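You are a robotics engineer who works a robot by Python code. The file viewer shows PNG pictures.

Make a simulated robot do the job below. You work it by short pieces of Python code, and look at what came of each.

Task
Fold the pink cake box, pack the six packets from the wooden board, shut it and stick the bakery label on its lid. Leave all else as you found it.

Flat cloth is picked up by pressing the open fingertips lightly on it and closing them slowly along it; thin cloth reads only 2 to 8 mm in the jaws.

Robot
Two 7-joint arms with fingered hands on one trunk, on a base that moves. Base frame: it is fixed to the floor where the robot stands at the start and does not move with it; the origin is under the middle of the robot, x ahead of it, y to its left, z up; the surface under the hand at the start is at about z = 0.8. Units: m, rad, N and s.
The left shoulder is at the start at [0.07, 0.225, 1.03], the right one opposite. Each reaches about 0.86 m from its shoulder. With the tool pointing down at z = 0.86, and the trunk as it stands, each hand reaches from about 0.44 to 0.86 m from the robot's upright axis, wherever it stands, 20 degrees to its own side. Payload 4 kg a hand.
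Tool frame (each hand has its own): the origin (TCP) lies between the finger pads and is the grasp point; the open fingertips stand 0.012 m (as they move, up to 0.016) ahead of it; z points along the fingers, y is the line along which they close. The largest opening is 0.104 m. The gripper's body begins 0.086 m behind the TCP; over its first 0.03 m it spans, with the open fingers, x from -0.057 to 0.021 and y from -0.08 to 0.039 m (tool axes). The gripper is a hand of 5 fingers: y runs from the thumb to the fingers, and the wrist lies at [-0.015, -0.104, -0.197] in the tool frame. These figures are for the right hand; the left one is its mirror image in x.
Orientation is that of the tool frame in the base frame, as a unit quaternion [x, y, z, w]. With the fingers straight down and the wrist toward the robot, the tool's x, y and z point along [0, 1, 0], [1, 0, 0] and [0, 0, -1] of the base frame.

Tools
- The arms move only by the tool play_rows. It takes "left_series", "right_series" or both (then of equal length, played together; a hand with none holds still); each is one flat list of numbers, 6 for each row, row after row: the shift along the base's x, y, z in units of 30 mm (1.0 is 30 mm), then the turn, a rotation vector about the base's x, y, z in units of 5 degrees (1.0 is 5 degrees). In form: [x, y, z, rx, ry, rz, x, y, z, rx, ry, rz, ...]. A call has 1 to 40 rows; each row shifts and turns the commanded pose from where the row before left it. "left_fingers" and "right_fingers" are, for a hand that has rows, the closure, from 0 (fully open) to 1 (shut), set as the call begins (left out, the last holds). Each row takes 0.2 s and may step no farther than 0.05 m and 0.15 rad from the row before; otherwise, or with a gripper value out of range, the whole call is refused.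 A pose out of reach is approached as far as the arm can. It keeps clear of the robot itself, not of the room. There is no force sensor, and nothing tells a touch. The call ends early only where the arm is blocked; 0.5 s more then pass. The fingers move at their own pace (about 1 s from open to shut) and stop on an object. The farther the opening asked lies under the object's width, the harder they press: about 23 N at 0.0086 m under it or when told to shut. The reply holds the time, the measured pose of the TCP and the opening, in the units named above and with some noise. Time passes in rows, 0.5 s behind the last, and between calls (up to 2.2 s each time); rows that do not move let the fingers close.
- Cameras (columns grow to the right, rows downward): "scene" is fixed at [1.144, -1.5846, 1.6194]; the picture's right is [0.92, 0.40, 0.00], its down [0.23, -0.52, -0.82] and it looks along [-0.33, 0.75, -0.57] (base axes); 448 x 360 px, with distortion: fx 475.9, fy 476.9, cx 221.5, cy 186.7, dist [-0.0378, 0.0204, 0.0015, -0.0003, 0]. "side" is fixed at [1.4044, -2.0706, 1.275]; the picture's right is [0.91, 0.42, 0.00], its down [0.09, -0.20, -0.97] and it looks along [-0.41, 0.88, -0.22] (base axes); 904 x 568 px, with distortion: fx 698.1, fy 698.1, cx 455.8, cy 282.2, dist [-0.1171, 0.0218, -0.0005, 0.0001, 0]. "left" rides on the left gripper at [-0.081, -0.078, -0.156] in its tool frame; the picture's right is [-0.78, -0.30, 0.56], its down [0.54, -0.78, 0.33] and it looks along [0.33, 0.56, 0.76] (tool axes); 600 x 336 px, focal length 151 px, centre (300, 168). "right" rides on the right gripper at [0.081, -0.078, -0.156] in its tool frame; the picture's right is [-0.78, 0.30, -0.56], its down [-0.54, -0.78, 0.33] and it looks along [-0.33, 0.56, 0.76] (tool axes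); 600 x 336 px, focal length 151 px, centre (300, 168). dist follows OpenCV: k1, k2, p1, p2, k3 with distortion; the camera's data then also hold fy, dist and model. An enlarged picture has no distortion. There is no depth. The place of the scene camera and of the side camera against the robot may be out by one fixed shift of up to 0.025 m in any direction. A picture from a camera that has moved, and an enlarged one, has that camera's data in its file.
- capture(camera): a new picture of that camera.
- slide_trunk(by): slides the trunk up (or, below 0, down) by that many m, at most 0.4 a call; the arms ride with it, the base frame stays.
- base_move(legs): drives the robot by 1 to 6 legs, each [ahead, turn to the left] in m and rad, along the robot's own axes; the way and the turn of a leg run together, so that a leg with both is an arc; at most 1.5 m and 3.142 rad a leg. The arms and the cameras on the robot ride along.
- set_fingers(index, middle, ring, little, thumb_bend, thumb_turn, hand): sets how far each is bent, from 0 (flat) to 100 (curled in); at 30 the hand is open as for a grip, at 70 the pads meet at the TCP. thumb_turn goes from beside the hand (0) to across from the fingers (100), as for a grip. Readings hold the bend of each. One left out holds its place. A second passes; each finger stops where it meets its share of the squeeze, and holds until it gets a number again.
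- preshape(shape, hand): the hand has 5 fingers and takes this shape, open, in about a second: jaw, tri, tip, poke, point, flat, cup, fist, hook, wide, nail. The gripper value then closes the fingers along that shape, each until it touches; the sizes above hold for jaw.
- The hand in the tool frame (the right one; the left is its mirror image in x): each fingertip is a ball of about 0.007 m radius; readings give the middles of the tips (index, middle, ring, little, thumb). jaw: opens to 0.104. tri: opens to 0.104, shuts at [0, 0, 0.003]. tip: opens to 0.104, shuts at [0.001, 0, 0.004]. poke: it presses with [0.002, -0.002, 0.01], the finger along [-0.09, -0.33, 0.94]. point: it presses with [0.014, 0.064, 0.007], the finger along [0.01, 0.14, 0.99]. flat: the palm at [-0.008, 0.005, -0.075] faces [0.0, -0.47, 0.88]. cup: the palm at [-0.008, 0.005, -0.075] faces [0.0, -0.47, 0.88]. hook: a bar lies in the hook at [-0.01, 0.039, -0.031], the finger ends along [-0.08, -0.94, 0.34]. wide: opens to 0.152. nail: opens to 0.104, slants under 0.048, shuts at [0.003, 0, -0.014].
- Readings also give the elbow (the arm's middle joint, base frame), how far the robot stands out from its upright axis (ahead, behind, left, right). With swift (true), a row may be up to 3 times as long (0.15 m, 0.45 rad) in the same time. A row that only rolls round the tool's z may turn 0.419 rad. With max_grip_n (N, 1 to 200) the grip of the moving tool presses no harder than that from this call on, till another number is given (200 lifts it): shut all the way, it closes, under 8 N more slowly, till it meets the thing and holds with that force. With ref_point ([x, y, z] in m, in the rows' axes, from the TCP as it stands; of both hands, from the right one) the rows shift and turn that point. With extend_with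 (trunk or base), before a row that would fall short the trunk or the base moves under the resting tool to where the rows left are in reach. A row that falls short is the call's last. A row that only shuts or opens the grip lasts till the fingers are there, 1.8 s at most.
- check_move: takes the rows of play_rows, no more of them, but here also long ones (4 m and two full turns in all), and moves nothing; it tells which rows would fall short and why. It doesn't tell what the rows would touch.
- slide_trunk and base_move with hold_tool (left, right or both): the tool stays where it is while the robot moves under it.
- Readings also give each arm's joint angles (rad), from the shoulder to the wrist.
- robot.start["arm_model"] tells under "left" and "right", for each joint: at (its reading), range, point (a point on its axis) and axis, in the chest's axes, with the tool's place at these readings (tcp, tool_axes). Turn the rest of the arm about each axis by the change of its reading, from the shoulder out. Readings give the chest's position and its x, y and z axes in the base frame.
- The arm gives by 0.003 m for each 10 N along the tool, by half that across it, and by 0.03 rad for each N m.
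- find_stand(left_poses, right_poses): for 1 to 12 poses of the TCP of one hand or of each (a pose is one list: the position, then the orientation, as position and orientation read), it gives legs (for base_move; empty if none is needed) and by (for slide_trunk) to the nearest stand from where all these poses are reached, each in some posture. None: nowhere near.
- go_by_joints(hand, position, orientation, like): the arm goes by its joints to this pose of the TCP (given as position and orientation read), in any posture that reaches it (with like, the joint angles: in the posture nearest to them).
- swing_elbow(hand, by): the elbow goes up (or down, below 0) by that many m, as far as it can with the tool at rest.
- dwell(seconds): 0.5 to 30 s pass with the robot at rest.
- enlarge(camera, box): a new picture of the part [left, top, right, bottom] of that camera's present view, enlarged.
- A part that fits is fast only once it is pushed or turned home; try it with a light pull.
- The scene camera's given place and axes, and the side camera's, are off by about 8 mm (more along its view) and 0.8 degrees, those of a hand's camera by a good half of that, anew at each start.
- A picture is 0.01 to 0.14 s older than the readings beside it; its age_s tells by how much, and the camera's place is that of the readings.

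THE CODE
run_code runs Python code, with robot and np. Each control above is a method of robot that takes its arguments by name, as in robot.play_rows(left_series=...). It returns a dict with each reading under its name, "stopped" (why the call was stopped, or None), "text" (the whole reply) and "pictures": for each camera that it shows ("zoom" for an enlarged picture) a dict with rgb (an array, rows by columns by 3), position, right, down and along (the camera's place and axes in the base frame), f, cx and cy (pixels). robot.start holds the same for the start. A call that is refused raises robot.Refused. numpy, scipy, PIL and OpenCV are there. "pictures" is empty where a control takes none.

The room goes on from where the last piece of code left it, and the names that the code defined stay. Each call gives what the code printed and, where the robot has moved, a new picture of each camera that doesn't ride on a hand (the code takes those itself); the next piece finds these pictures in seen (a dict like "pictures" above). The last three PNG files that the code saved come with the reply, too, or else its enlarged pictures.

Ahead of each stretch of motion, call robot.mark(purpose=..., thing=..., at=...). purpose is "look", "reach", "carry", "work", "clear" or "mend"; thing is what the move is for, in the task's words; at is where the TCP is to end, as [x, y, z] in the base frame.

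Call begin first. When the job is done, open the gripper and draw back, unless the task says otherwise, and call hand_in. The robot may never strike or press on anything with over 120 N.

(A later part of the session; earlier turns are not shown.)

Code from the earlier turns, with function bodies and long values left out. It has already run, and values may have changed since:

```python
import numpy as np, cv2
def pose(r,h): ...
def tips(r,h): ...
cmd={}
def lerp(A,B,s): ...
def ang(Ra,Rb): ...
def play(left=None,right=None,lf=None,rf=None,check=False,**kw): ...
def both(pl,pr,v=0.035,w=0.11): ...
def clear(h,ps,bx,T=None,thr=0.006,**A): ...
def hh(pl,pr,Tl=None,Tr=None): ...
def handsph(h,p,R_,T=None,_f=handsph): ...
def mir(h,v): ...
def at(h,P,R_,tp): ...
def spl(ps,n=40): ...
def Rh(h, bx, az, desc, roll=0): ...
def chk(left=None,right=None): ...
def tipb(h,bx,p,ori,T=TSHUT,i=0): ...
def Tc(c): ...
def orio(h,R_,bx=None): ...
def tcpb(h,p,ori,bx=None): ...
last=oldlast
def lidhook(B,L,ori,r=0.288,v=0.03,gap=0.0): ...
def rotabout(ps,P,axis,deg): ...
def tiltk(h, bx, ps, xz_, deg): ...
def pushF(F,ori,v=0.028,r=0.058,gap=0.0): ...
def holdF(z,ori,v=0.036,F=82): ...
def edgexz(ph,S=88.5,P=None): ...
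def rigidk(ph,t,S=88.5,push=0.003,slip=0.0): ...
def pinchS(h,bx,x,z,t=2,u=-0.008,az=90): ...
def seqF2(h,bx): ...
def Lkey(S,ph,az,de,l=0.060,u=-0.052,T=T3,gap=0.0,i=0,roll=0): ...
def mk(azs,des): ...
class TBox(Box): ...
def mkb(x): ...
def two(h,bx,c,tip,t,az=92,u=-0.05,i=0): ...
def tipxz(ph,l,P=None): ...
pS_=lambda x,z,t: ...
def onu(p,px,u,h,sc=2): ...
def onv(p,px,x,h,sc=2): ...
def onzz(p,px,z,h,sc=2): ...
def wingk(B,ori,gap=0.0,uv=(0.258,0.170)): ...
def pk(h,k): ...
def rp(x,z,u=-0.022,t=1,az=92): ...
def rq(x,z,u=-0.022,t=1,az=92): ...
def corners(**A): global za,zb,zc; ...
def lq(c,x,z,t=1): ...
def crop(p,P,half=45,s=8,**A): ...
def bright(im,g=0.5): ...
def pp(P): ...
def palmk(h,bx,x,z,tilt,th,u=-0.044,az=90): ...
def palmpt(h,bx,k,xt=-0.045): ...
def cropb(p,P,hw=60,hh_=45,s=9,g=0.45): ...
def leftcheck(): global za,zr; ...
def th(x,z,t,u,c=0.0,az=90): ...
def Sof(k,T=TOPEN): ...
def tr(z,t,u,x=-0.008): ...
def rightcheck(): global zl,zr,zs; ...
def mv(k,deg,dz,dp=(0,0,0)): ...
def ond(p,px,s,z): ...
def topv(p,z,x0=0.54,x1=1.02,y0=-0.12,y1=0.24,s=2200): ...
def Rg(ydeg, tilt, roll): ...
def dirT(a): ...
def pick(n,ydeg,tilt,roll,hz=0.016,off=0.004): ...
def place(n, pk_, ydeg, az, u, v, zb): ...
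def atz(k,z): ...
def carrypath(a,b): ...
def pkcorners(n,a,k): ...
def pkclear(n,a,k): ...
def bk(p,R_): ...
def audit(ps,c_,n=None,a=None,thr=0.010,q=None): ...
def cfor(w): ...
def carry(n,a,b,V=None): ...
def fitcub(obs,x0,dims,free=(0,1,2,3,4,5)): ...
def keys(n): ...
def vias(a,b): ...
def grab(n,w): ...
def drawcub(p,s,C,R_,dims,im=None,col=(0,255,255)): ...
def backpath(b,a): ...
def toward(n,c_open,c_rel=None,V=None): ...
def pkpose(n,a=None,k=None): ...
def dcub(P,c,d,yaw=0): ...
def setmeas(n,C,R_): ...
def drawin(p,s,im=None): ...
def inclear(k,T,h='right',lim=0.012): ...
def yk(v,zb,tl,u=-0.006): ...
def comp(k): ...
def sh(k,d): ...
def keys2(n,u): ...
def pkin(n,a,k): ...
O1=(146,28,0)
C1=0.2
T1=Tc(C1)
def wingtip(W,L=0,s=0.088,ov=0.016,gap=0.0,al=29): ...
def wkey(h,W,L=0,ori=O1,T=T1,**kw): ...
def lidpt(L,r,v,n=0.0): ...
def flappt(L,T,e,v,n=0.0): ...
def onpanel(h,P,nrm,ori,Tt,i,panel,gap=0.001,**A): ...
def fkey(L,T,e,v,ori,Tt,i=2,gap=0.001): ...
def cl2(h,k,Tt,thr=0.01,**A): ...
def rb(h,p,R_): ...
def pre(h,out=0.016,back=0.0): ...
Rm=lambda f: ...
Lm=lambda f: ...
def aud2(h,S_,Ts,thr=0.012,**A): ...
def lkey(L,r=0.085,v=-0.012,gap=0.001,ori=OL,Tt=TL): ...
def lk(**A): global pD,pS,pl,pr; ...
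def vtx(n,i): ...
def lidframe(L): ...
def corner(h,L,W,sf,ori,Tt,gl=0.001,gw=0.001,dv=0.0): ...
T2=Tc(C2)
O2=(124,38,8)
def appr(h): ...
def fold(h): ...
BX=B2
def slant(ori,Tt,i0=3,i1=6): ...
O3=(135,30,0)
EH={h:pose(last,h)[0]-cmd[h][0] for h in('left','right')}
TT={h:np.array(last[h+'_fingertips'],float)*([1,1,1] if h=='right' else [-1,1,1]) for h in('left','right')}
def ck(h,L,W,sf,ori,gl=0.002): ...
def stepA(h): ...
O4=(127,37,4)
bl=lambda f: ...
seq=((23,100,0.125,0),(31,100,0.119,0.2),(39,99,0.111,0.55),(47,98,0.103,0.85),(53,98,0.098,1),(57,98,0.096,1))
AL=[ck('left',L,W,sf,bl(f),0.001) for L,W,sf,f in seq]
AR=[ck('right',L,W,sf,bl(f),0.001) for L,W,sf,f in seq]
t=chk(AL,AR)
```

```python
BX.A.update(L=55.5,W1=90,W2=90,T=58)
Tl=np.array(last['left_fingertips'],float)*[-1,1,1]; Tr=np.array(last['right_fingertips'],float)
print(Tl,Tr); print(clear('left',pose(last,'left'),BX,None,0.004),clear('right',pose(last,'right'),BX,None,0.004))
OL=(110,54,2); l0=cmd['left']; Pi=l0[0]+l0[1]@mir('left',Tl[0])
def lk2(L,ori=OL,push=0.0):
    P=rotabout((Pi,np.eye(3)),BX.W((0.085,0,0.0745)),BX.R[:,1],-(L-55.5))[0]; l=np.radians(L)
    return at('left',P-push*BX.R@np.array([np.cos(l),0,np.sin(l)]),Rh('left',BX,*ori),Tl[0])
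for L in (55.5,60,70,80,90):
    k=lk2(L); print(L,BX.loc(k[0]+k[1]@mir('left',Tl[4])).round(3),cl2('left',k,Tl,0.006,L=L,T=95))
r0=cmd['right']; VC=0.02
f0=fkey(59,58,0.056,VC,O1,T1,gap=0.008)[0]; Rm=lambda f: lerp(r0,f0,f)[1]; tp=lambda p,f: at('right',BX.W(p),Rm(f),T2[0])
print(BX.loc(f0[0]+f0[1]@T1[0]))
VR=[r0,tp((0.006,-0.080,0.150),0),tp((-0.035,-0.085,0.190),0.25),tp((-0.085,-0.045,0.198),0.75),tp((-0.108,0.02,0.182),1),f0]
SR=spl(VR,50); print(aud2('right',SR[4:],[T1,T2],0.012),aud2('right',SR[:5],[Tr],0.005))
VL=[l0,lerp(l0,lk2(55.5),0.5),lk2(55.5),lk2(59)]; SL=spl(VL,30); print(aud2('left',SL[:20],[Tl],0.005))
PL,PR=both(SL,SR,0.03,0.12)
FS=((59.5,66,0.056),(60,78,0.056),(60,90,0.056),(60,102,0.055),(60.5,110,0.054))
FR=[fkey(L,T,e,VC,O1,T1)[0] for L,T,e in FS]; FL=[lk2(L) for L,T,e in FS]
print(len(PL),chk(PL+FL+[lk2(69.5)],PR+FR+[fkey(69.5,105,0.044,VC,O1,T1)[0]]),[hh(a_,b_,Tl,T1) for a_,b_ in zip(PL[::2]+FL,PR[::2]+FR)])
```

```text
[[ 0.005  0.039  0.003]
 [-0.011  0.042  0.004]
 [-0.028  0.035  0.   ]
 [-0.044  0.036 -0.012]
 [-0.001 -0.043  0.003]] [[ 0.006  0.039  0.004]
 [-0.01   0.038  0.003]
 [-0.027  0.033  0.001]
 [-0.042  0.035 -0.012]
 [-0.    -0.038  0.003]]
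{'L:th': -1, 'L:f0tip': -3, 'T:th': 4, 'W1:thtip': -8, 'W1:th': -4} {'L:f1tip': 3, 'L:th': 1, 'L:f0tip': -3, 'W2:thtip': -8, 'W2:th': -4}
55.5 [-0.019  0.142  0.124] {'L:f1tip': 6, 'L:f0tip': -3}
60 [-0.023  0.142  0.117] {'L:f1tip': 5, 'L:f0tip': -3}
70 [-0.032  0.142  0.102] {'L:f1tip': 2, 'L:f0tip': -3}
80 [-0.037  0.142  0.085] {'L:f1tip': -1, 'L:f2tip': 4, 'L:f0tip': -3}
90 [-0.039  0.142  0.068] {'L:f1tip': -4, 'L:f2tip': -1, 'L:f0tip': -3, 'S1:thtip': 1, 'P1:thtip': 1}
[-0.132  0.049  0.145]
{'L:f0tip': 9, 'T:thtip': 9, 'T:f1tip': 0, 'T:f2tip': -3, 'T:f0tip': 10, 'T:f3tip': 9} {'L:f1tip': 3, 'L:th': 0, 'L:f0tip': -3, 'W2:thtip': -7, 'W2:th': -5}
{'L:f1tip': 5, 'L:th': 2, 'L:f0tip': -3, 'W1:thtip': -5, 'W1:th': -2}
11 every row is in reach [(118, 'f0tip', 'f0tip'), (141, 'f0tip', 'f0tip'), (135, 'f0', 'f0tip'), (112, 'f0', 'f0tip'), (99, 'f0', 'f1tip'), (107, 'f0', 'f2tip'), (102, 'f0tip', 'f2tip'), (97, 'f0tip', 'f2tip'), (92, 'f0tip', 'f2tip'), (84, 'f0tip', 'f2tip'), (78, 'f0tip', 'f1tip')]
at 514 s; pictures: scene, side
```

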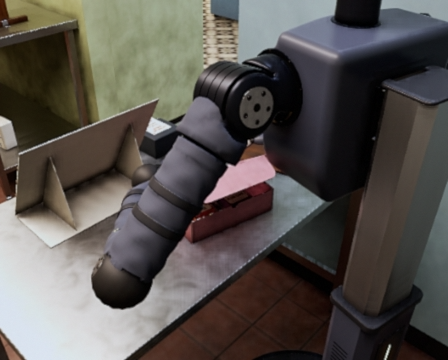

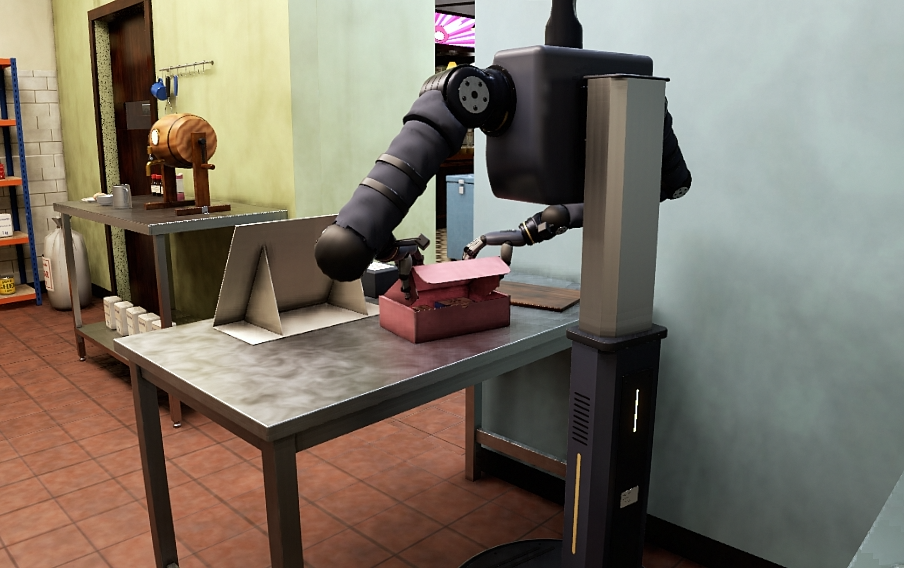

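```python
EH['right']=BX.R@np.array([-0.002,-0.0005,0.0015])
cr=lambda k:(k[0]-EH['right'],k[1])
VR[-1]=cr(f0); SR=spl(VR,50); PL,PR=both(SL,SR,0.03,0.12); FR=[cr(k) for k in FR]
t=chk(PL+FL,PR+FR); print(t)
if 'every row' in t:
    robot.mark(purpose='reach',thing='tuck flap of the lid',at=f0[0].round(3).tolist())
    play(PL,PR,rf=C1)
    lk(W1=88,W2=88,L=59)
    for h in('left','right'): print(h,BX.loc(tips(last,h)).round(4).tolist(),last[h+'_bend'])
```

```text
every row is in reach
left pos [ 0.664 -0.675  0.929] err mm [-0.8 -0.3 -0.2] rot [ 0.2 -0.   0.2] w 0.0754 q [ 0.22  0.8  -0.59  2.01 -1.93  1.    2.55] elb [ 0.726 -1.094  1.09 ]
right pos [ 0.844 -0.69   0.925] err mm [ 4.6 -0.8  2.5] rot [-0.3  0.  -0. ] w 0.0837 q [-0.16  0.53 -1.34  2.19 -1.11 -0.88  1.19] elb [ 1.255 -0.444  1.026]
left [[0.004, 0.0588, 0.1304], [0.0209, 0.0658, 0.1296], [0.036, 0.0731, 0.1325], [0.0482, 0.0795, 0.1465], [-0.0235, 0.1438, 0.1189]] [41.0, 42.0, 42.0, 42.0, 41.0, 99.0]
right [[-0.1353, 0.0469, 0.1468], [-0.1257, 0.0324, 0.1471], [-0.1173, 0.0175, 0.151], [-0.115, 0.001, 0.1634], [-0.1991, -0.003, 0.0925]] [38.0, 38.0, 38.0, 39.0, 37.0, 98.0]
at 516 s; pictures: scene, side, a.png, b.png, c.png
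```

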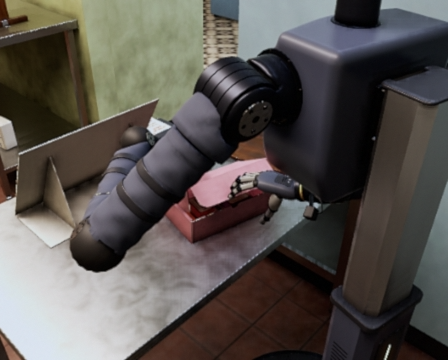

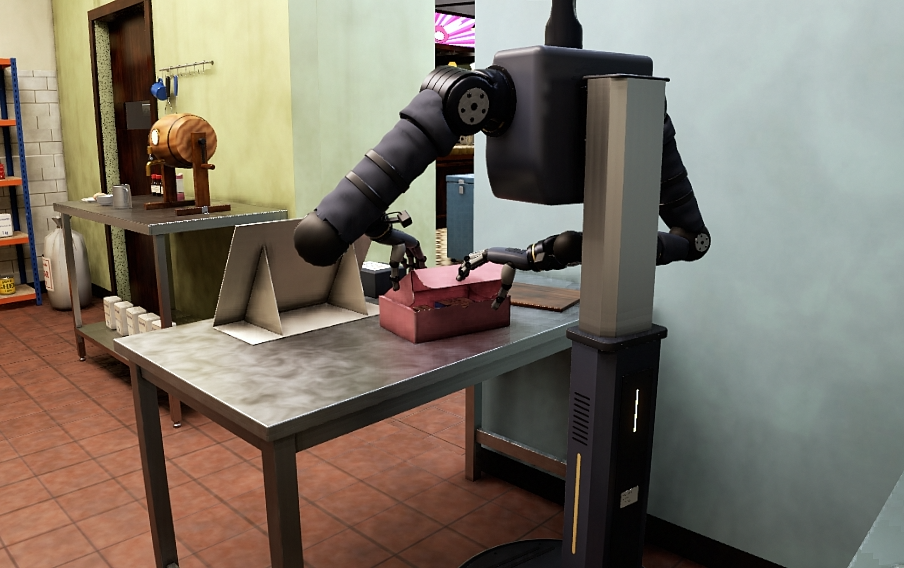

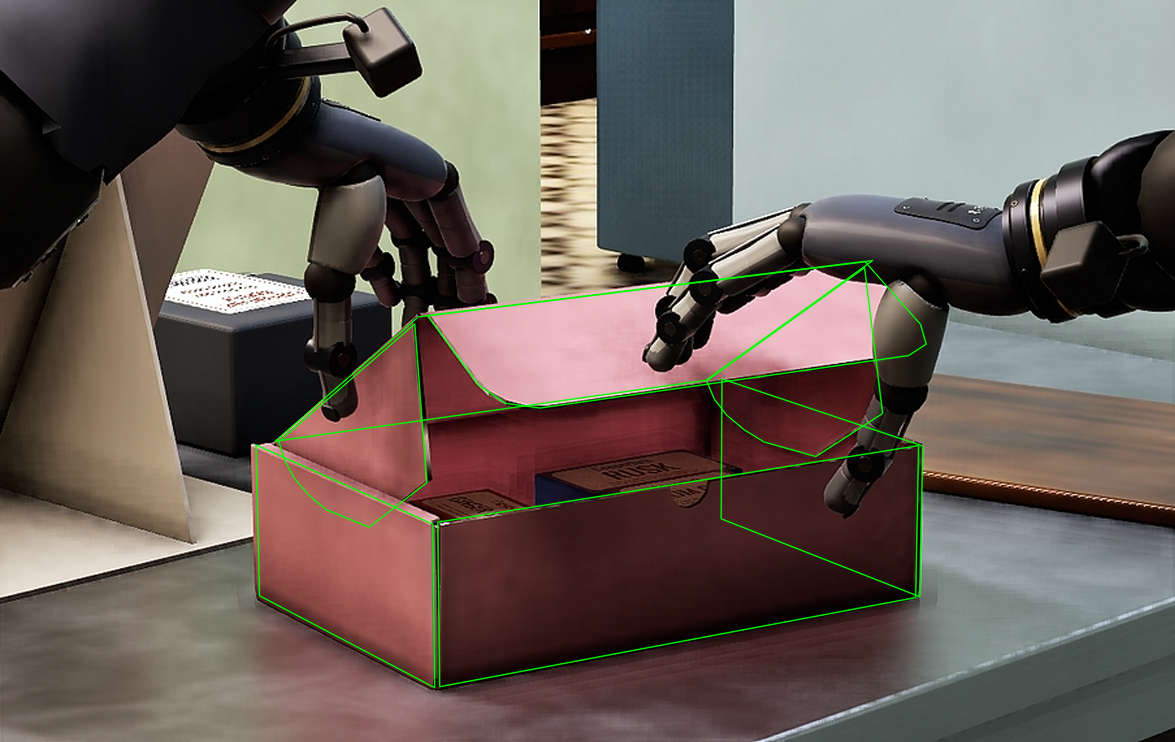

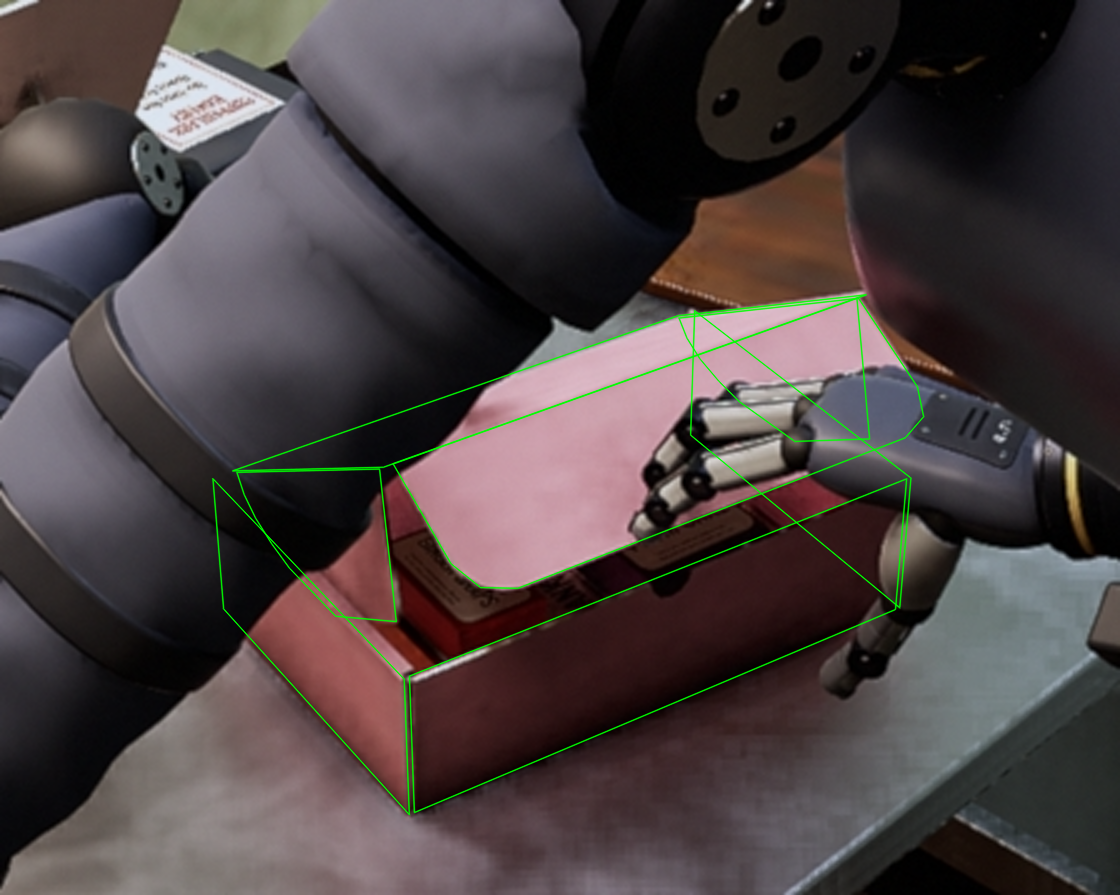

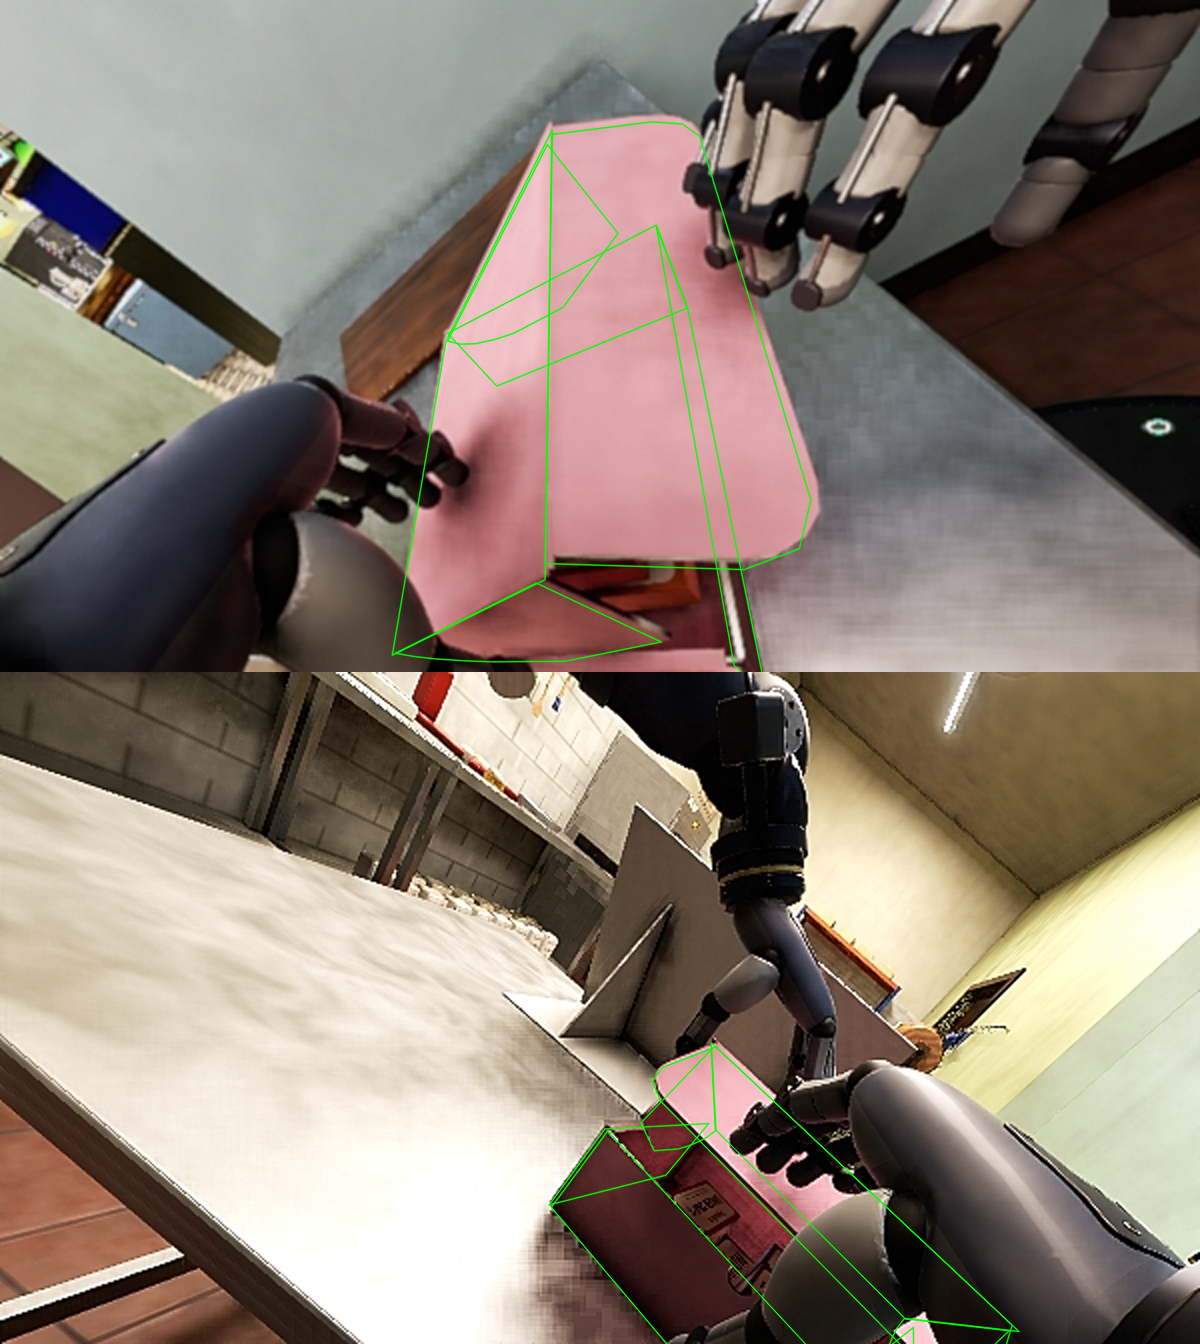

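```python
EH['right']=BX.R@np.array([-0.004,0.0,0.002])
FS=((59,60,0.053),(59.5,70,0.053),(60,82,0.053),(60,94,0.053),(60.3,104,0.053),(60.5,111,0.053))
FR=[cr(fkey(L,T,e,VC,O1,T1,gap=0.0)[0]) for L,T,e in FS]; FL=[lk2(L) for L,T,e in FS]
t=chk(FL,FR); print(t)
if 'every row' in t:
    robot.mark(purpose='work',thing='tuck flap of the lid',at=FR[-1][0].round(3).tolist())
    play(FL,FR)
    lk(W1=88,W2=88,L=60.5,T=110)
    for h in('left','right'): print(h,BX.loc(tips(last,h)).round(4).tolist(),last[h+'_bend'])
```

```text
every row is in reach
left pos [ 0.666 -0.675  0.928] err mm [0.2 0.8 0.6] rot [ 0.2 -0.   0.1] w 0.0756 q [ 0.22  0.8  -0.59  2.01 -1.94  1.    2.55] elb [ 0.726 -1.095  1.09 ]
right pos [ 0.807 -0.666  0.881] err mm [2.3 0.4 2.6] rot [-0.   0.3 -0.1] w 0.0837 q [-0.07  0.51 -1.29  2.02 -1.1  -0.78  1.32] elb [ 1.226 -0.432  1.024]
left [[0.0029, 0.058, 0.1287], [0.0191, 0.0643, 0.1282], [0.0342, 0.0715, 0.1311], [0.0469, 0.076, 0.1448], [-0.0251, 0.1424, 0.1175]] [41.0, 42.0, 42.0, 42.0, 41.0, 99.0]
right [[-0.0915, 0.0466, 0.1027], [-0.0819, 0.0321, 0.1031], [-0.074, 0.0166, 0.1064], [-0.0721, 0.0015, 0.1189], [-0.1551, -0.0033, 0.0482]] [38.0, 38.0, 39.0, 40.0, 37.0, 98.0]
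at 518 s; pictures: scene, side, a.png, b.png, c.png
```

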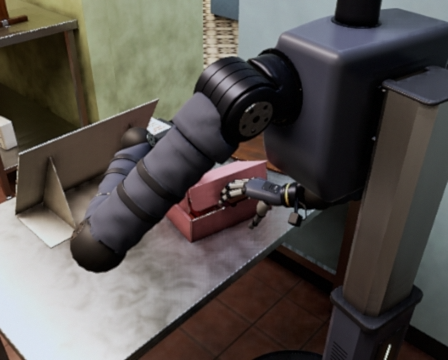

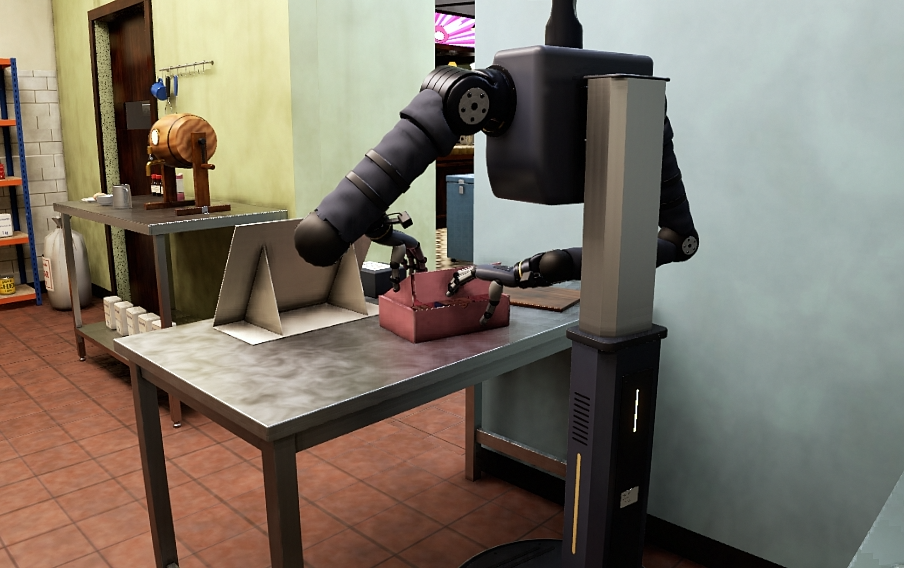

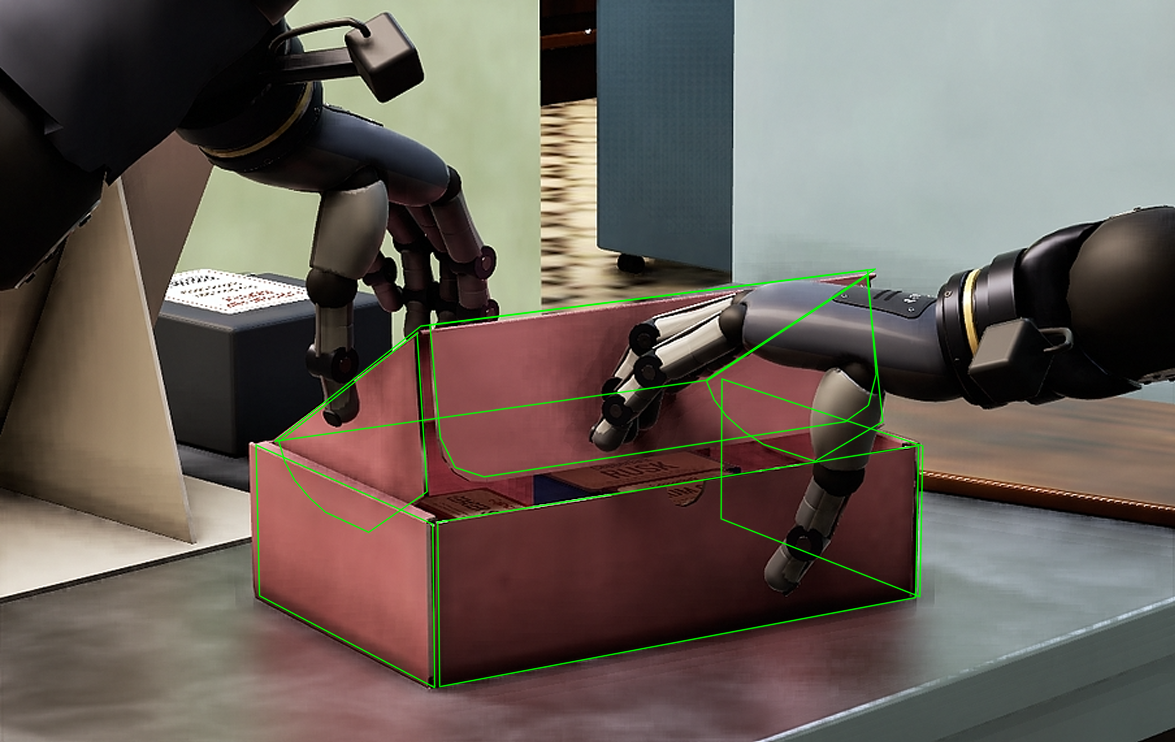

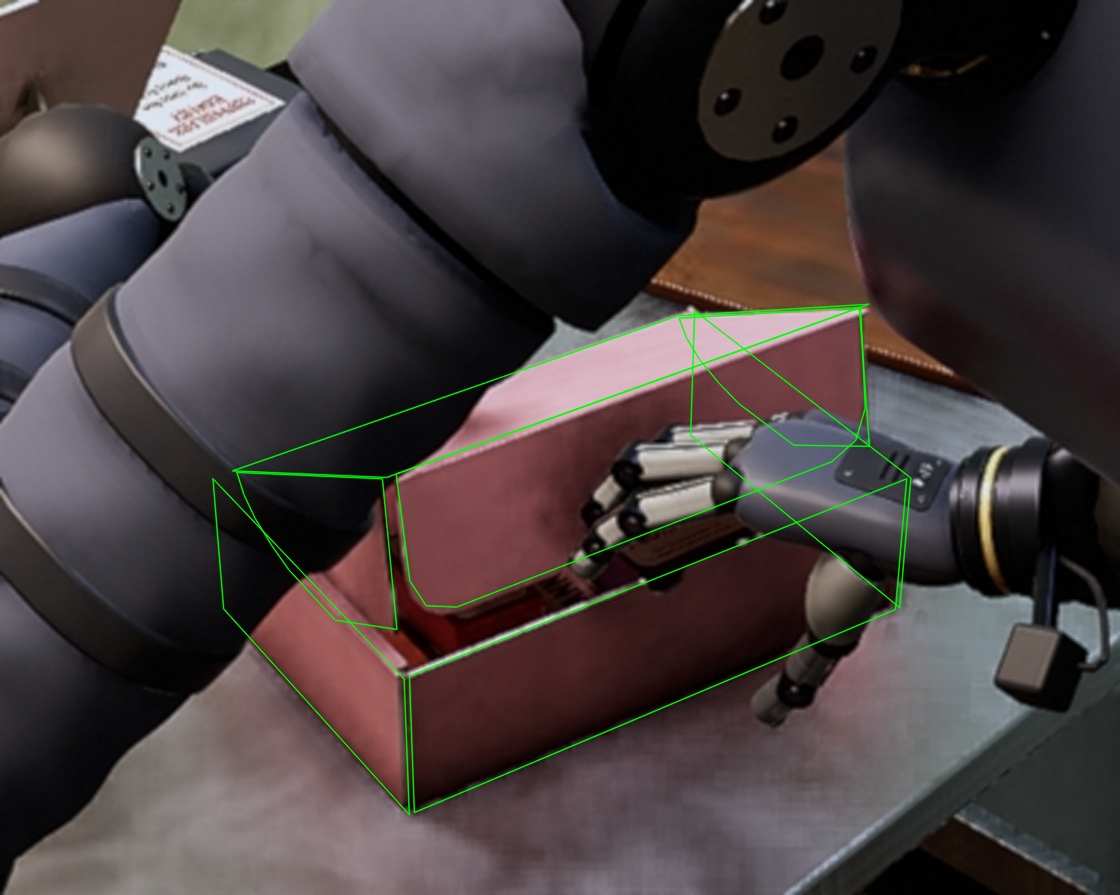

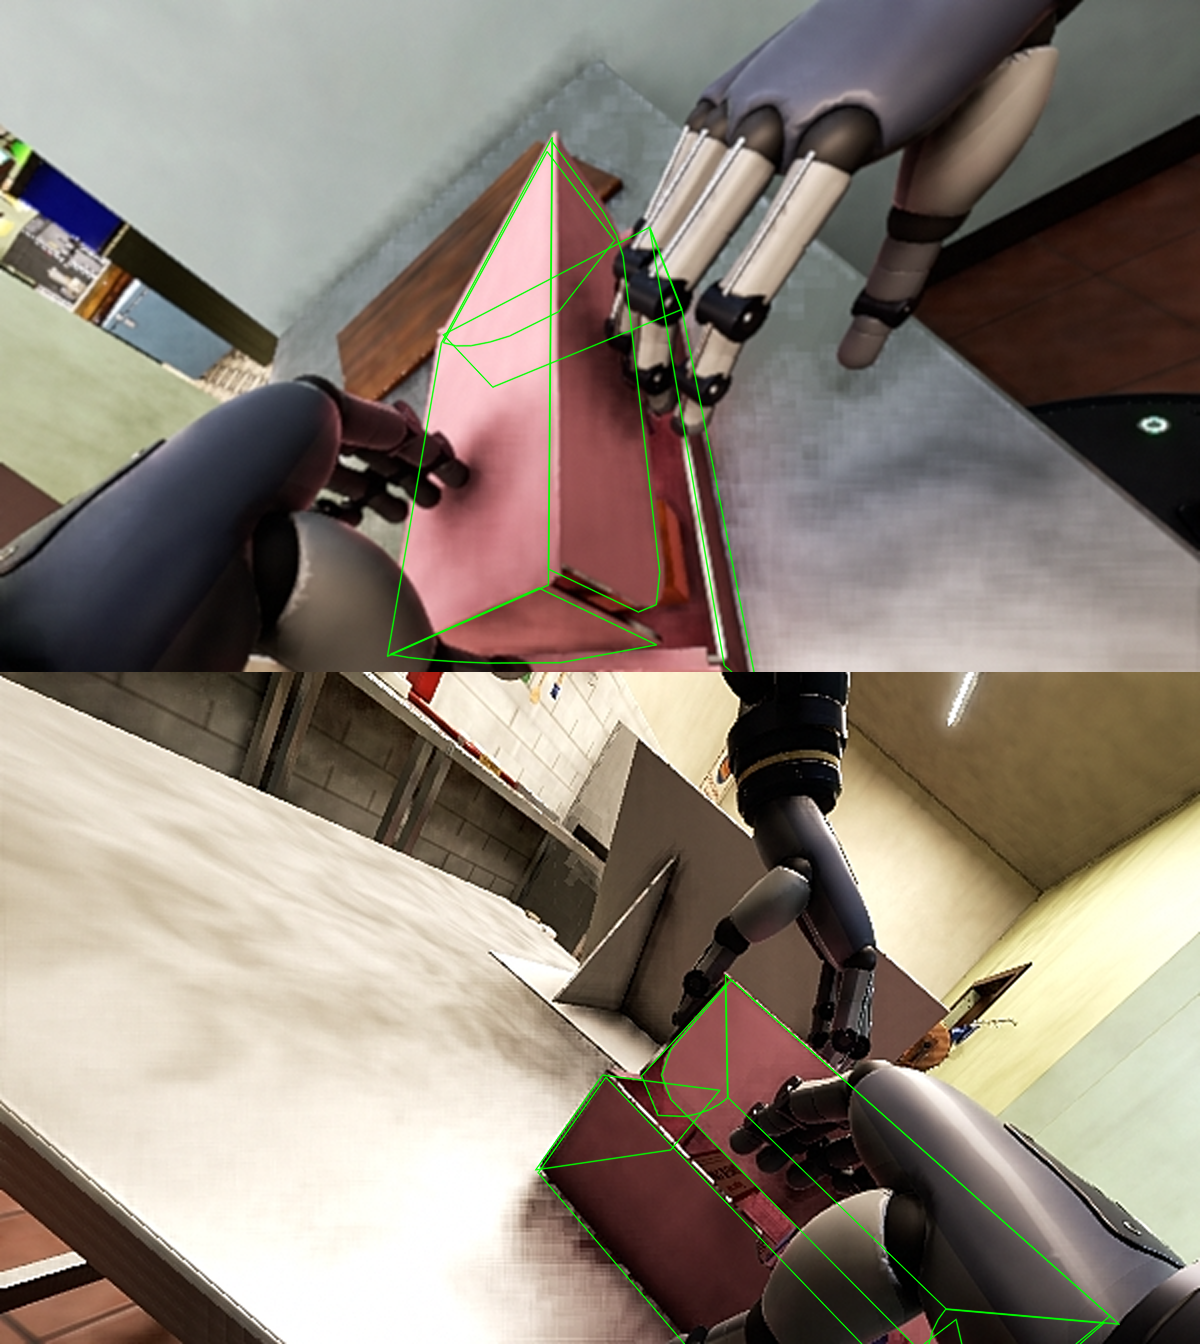

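```python
EH['right']=BX.R@np.array([-0.003,0.0,0.0023])
FS=((62,110.5,0.052),(64.5,109.5,0.049),(67,107.5,0.0455),(69.5,105,0.042))
FR=[cr(fkey(L,T,e,VC,O1,T1,gap=0.0)[0]) for L,T,e in FS]; FL=[lk2(L) for L,T,e in FS]
print([BX.loc(k[0]+EH['right']+k[1]@T1[1]).round(4).tolist() for k in FR])
t=chk(FL,FR); print(t)
if 'every row' in t:
    robot.mark(purpose='work',thing='lid',at=FL[-1][0].round(3).tolist())
    play(FL,FR)
    lk(W1=88,W2=88,L=70,T=104)
    for h in('left','right'): print(h,BX.loc(tips(last,h)).round(4).tolist(),last[h+'_bend'])
```

```text
[[-0.0837, 0.0349, 0.0976], [-0.0853, 0.0349, 0.0938], [-0.0875, 0.0349, 0.0906], [-0.0899, 0.0349, 0.0874]]
every row is in reach
left pos [ 0.672 -0.68   0.914] err mm [-0.4  0.1  0.9] rot [0.4 0.2 0.5] w 0.0745 q [ 0.18  0.79 -0.6   2.01 -1.96  0.96  2.54] elb [ 0.737 -1.098  1.088]
right pos [ 0.816 -0.672  0.867] err mm [ 3.5 -1.2  2.3] rot [-0.1  0.  -0. ] w 0.0837 q [-0.1   0.5  -1.29  1.98 -1.16 -0.76  1.37] elb [ 1.23  -0.44   1.024]
left [[-0.004, 0.0597, 0.1149], [0.0121, 0.0655, 0.1148], [0.0271, 0.0727, 0.1178], [0.0398, 0.0773, 0.1315], [-0.0326, 0.1432, 0.104]] [42.0, 42.0, 42.0, 42.0, 41.0, 99.0]
right [[-0.1015, 0.0473, 0.0887], [-0.0919, 0.0328, 0.089], [-0.083, 0.0183, 0.0913], [-0.0835, 0.0008, 0.1034], [-0.1653, -0.0026, 0.0344]] [38.0, 38.0, 39.0, 40.0, 37.0, 98.0]
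at 519 s; pictures: scene, side, a.png, b.png, c.png
```

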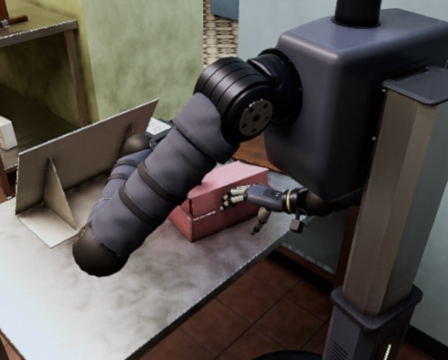

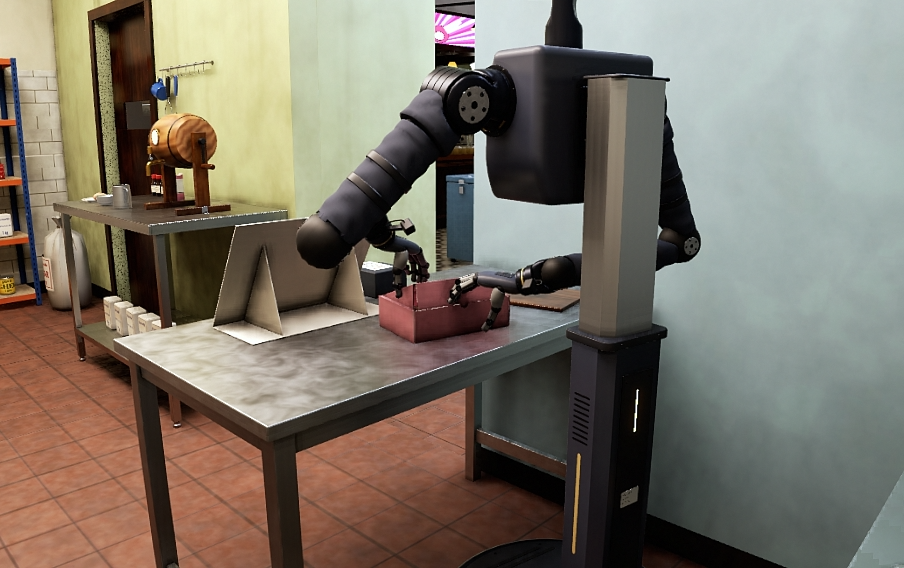

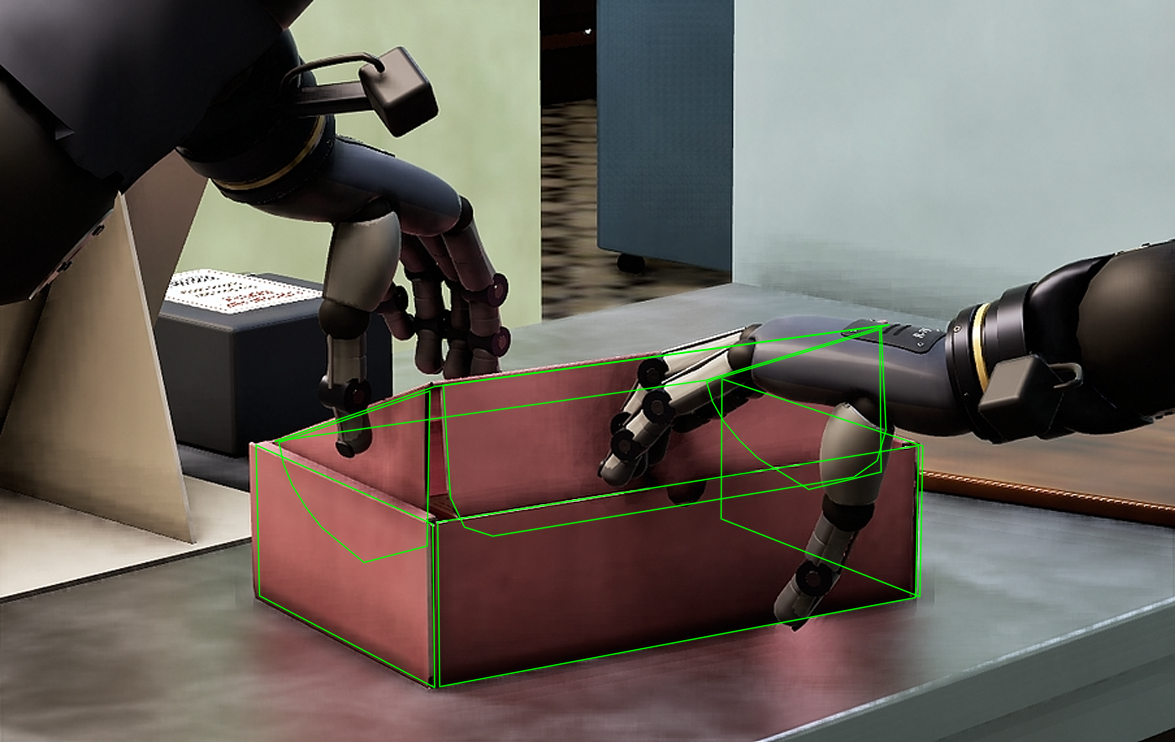

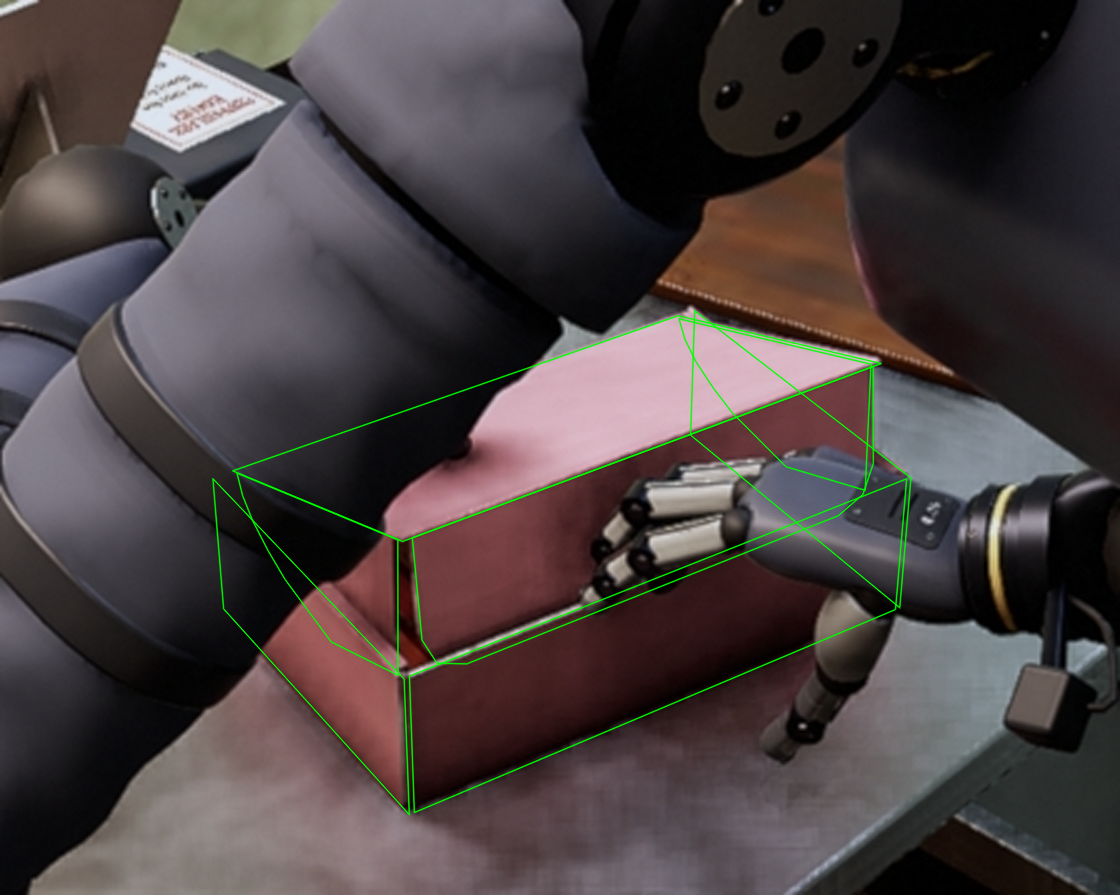

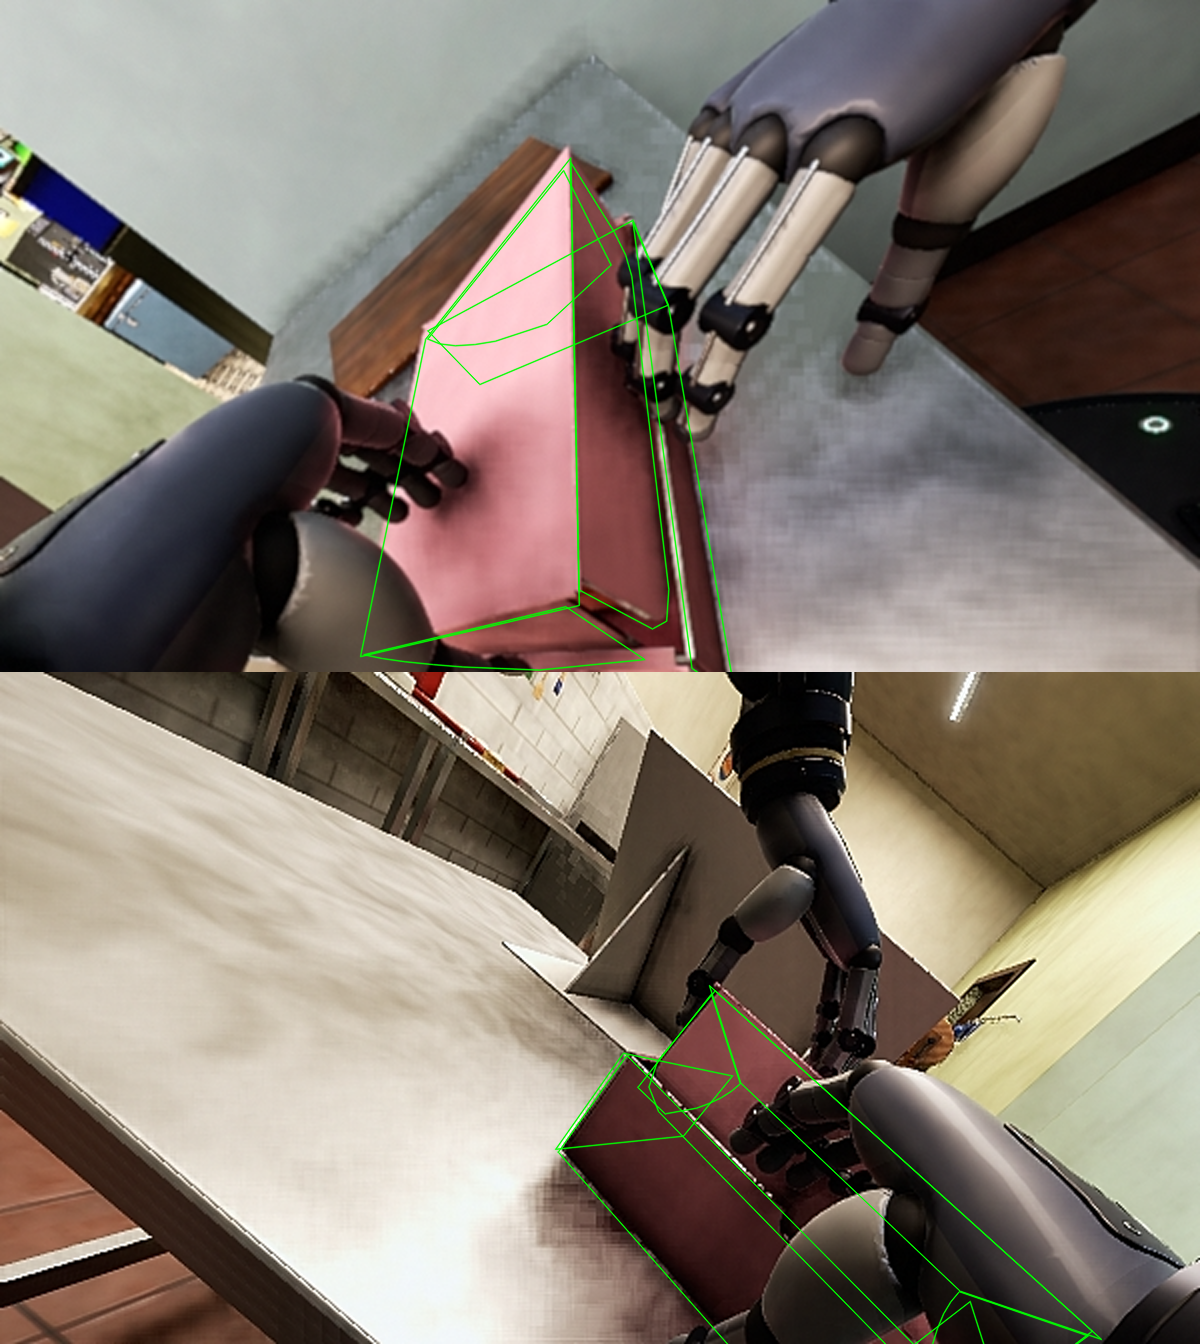

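```python
Tl=np.array(last['left_fingertips'],float)*[-1,1,1]; el=pose(last,'left')[0]-cmd['left'][0]
Pi=cmd['left'][0]+cmd['left'][1]@mir('left',Tl[0])
def lk3(L,ori,push=0.0):
    P=rotabout((Pi,np.eye(3)),BX.W((0.087,0,0.0745)),BX.R[:,1],-(L-69.7))[0]
    return at('left',P-[0,0,push],Rh('left',BX,*ori),Tl[0])
FL=[cmd['left'],lk3(72,(110,55,2)),lk3(77,(110,58,2)),lk3(83,(110,61,2)),lk3(88,(110,62,2)),lk3(90,(110,62,2),0.002),lk3(90,(110,62,2),0.003)]
print([BX.loc(FL[-1][0]+FL[-1][1]@mir('left',Tl[i])).round(4).tolist() for i in range(5)])
r0=cmd['right']; FR=[sh(r0,(-0.008,0,0.002)),sh(r0,(-0.02,-0.012,0.012)),sh(r0,(-0.028,-0.04,0.03)),sh(r0,(-0.028,-0.072,0.05)),sh(r0,(-0.024,-0.10,0.066)),sh(r0,(-0.02,-0.118,0.075)),sh(r0,(-0.02,-0.122,0.077))]
t=chk(FL,FR); print(t)
if 'every row' in t:
    robot.mark(purpose='work',thing='lid',at=FL[-1][0].round(3).tolist())
    play(FL,FR)
    lk(W1=88,W2=88,L=90,T=90)
    for h in('left',): print(h,BX.loc(tips(last,h)).round(4).tolist(),last[h+'_bend'])
```

```text
[[-0.0126, 0.0594, 0.0765], [0.0035, 0.0651, 0.0763], [0.0188, 0.0718, 0.0794], [0.0322, 0.0744, 0.0929], [-0.0408, 0.1438, 0.0784]]
every row is in reach
left pos [ 0.68  -0.681  0.885] err mm [1.1 3.2 3.1] rot [1.1 0.1 0.4] w 0.0745 q [ 0.21  0.74 -0.67  1.98 -2.11  1.04  2.62] elb [ 0.734 -1.081  1.076]
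right pos [ 0.896 -0.579  0.943] err mm [ 0.8 -0.1  2. ] rot [-0.3  0.  -0. ] w 0.0837 q [-0.18  0.98 -1.24  2.38 -1.18 -0.78  1.49] elb [ 1.3   -0.338  1.121]
left [[-0.0128, 0.0562, 0.0811], [0.0033, 0.0621, 0.0821], [0.0198, 0.0689, 0.0835], [0.033, 0.0718, 0.0971], [-0.0403, 0.1403, 0.0807]] [42.0, 42.0, 42.0, 42.0, 41.0, 99.0]
at 521 s; pictures: scene, side, a.png, b.png, c.png
```

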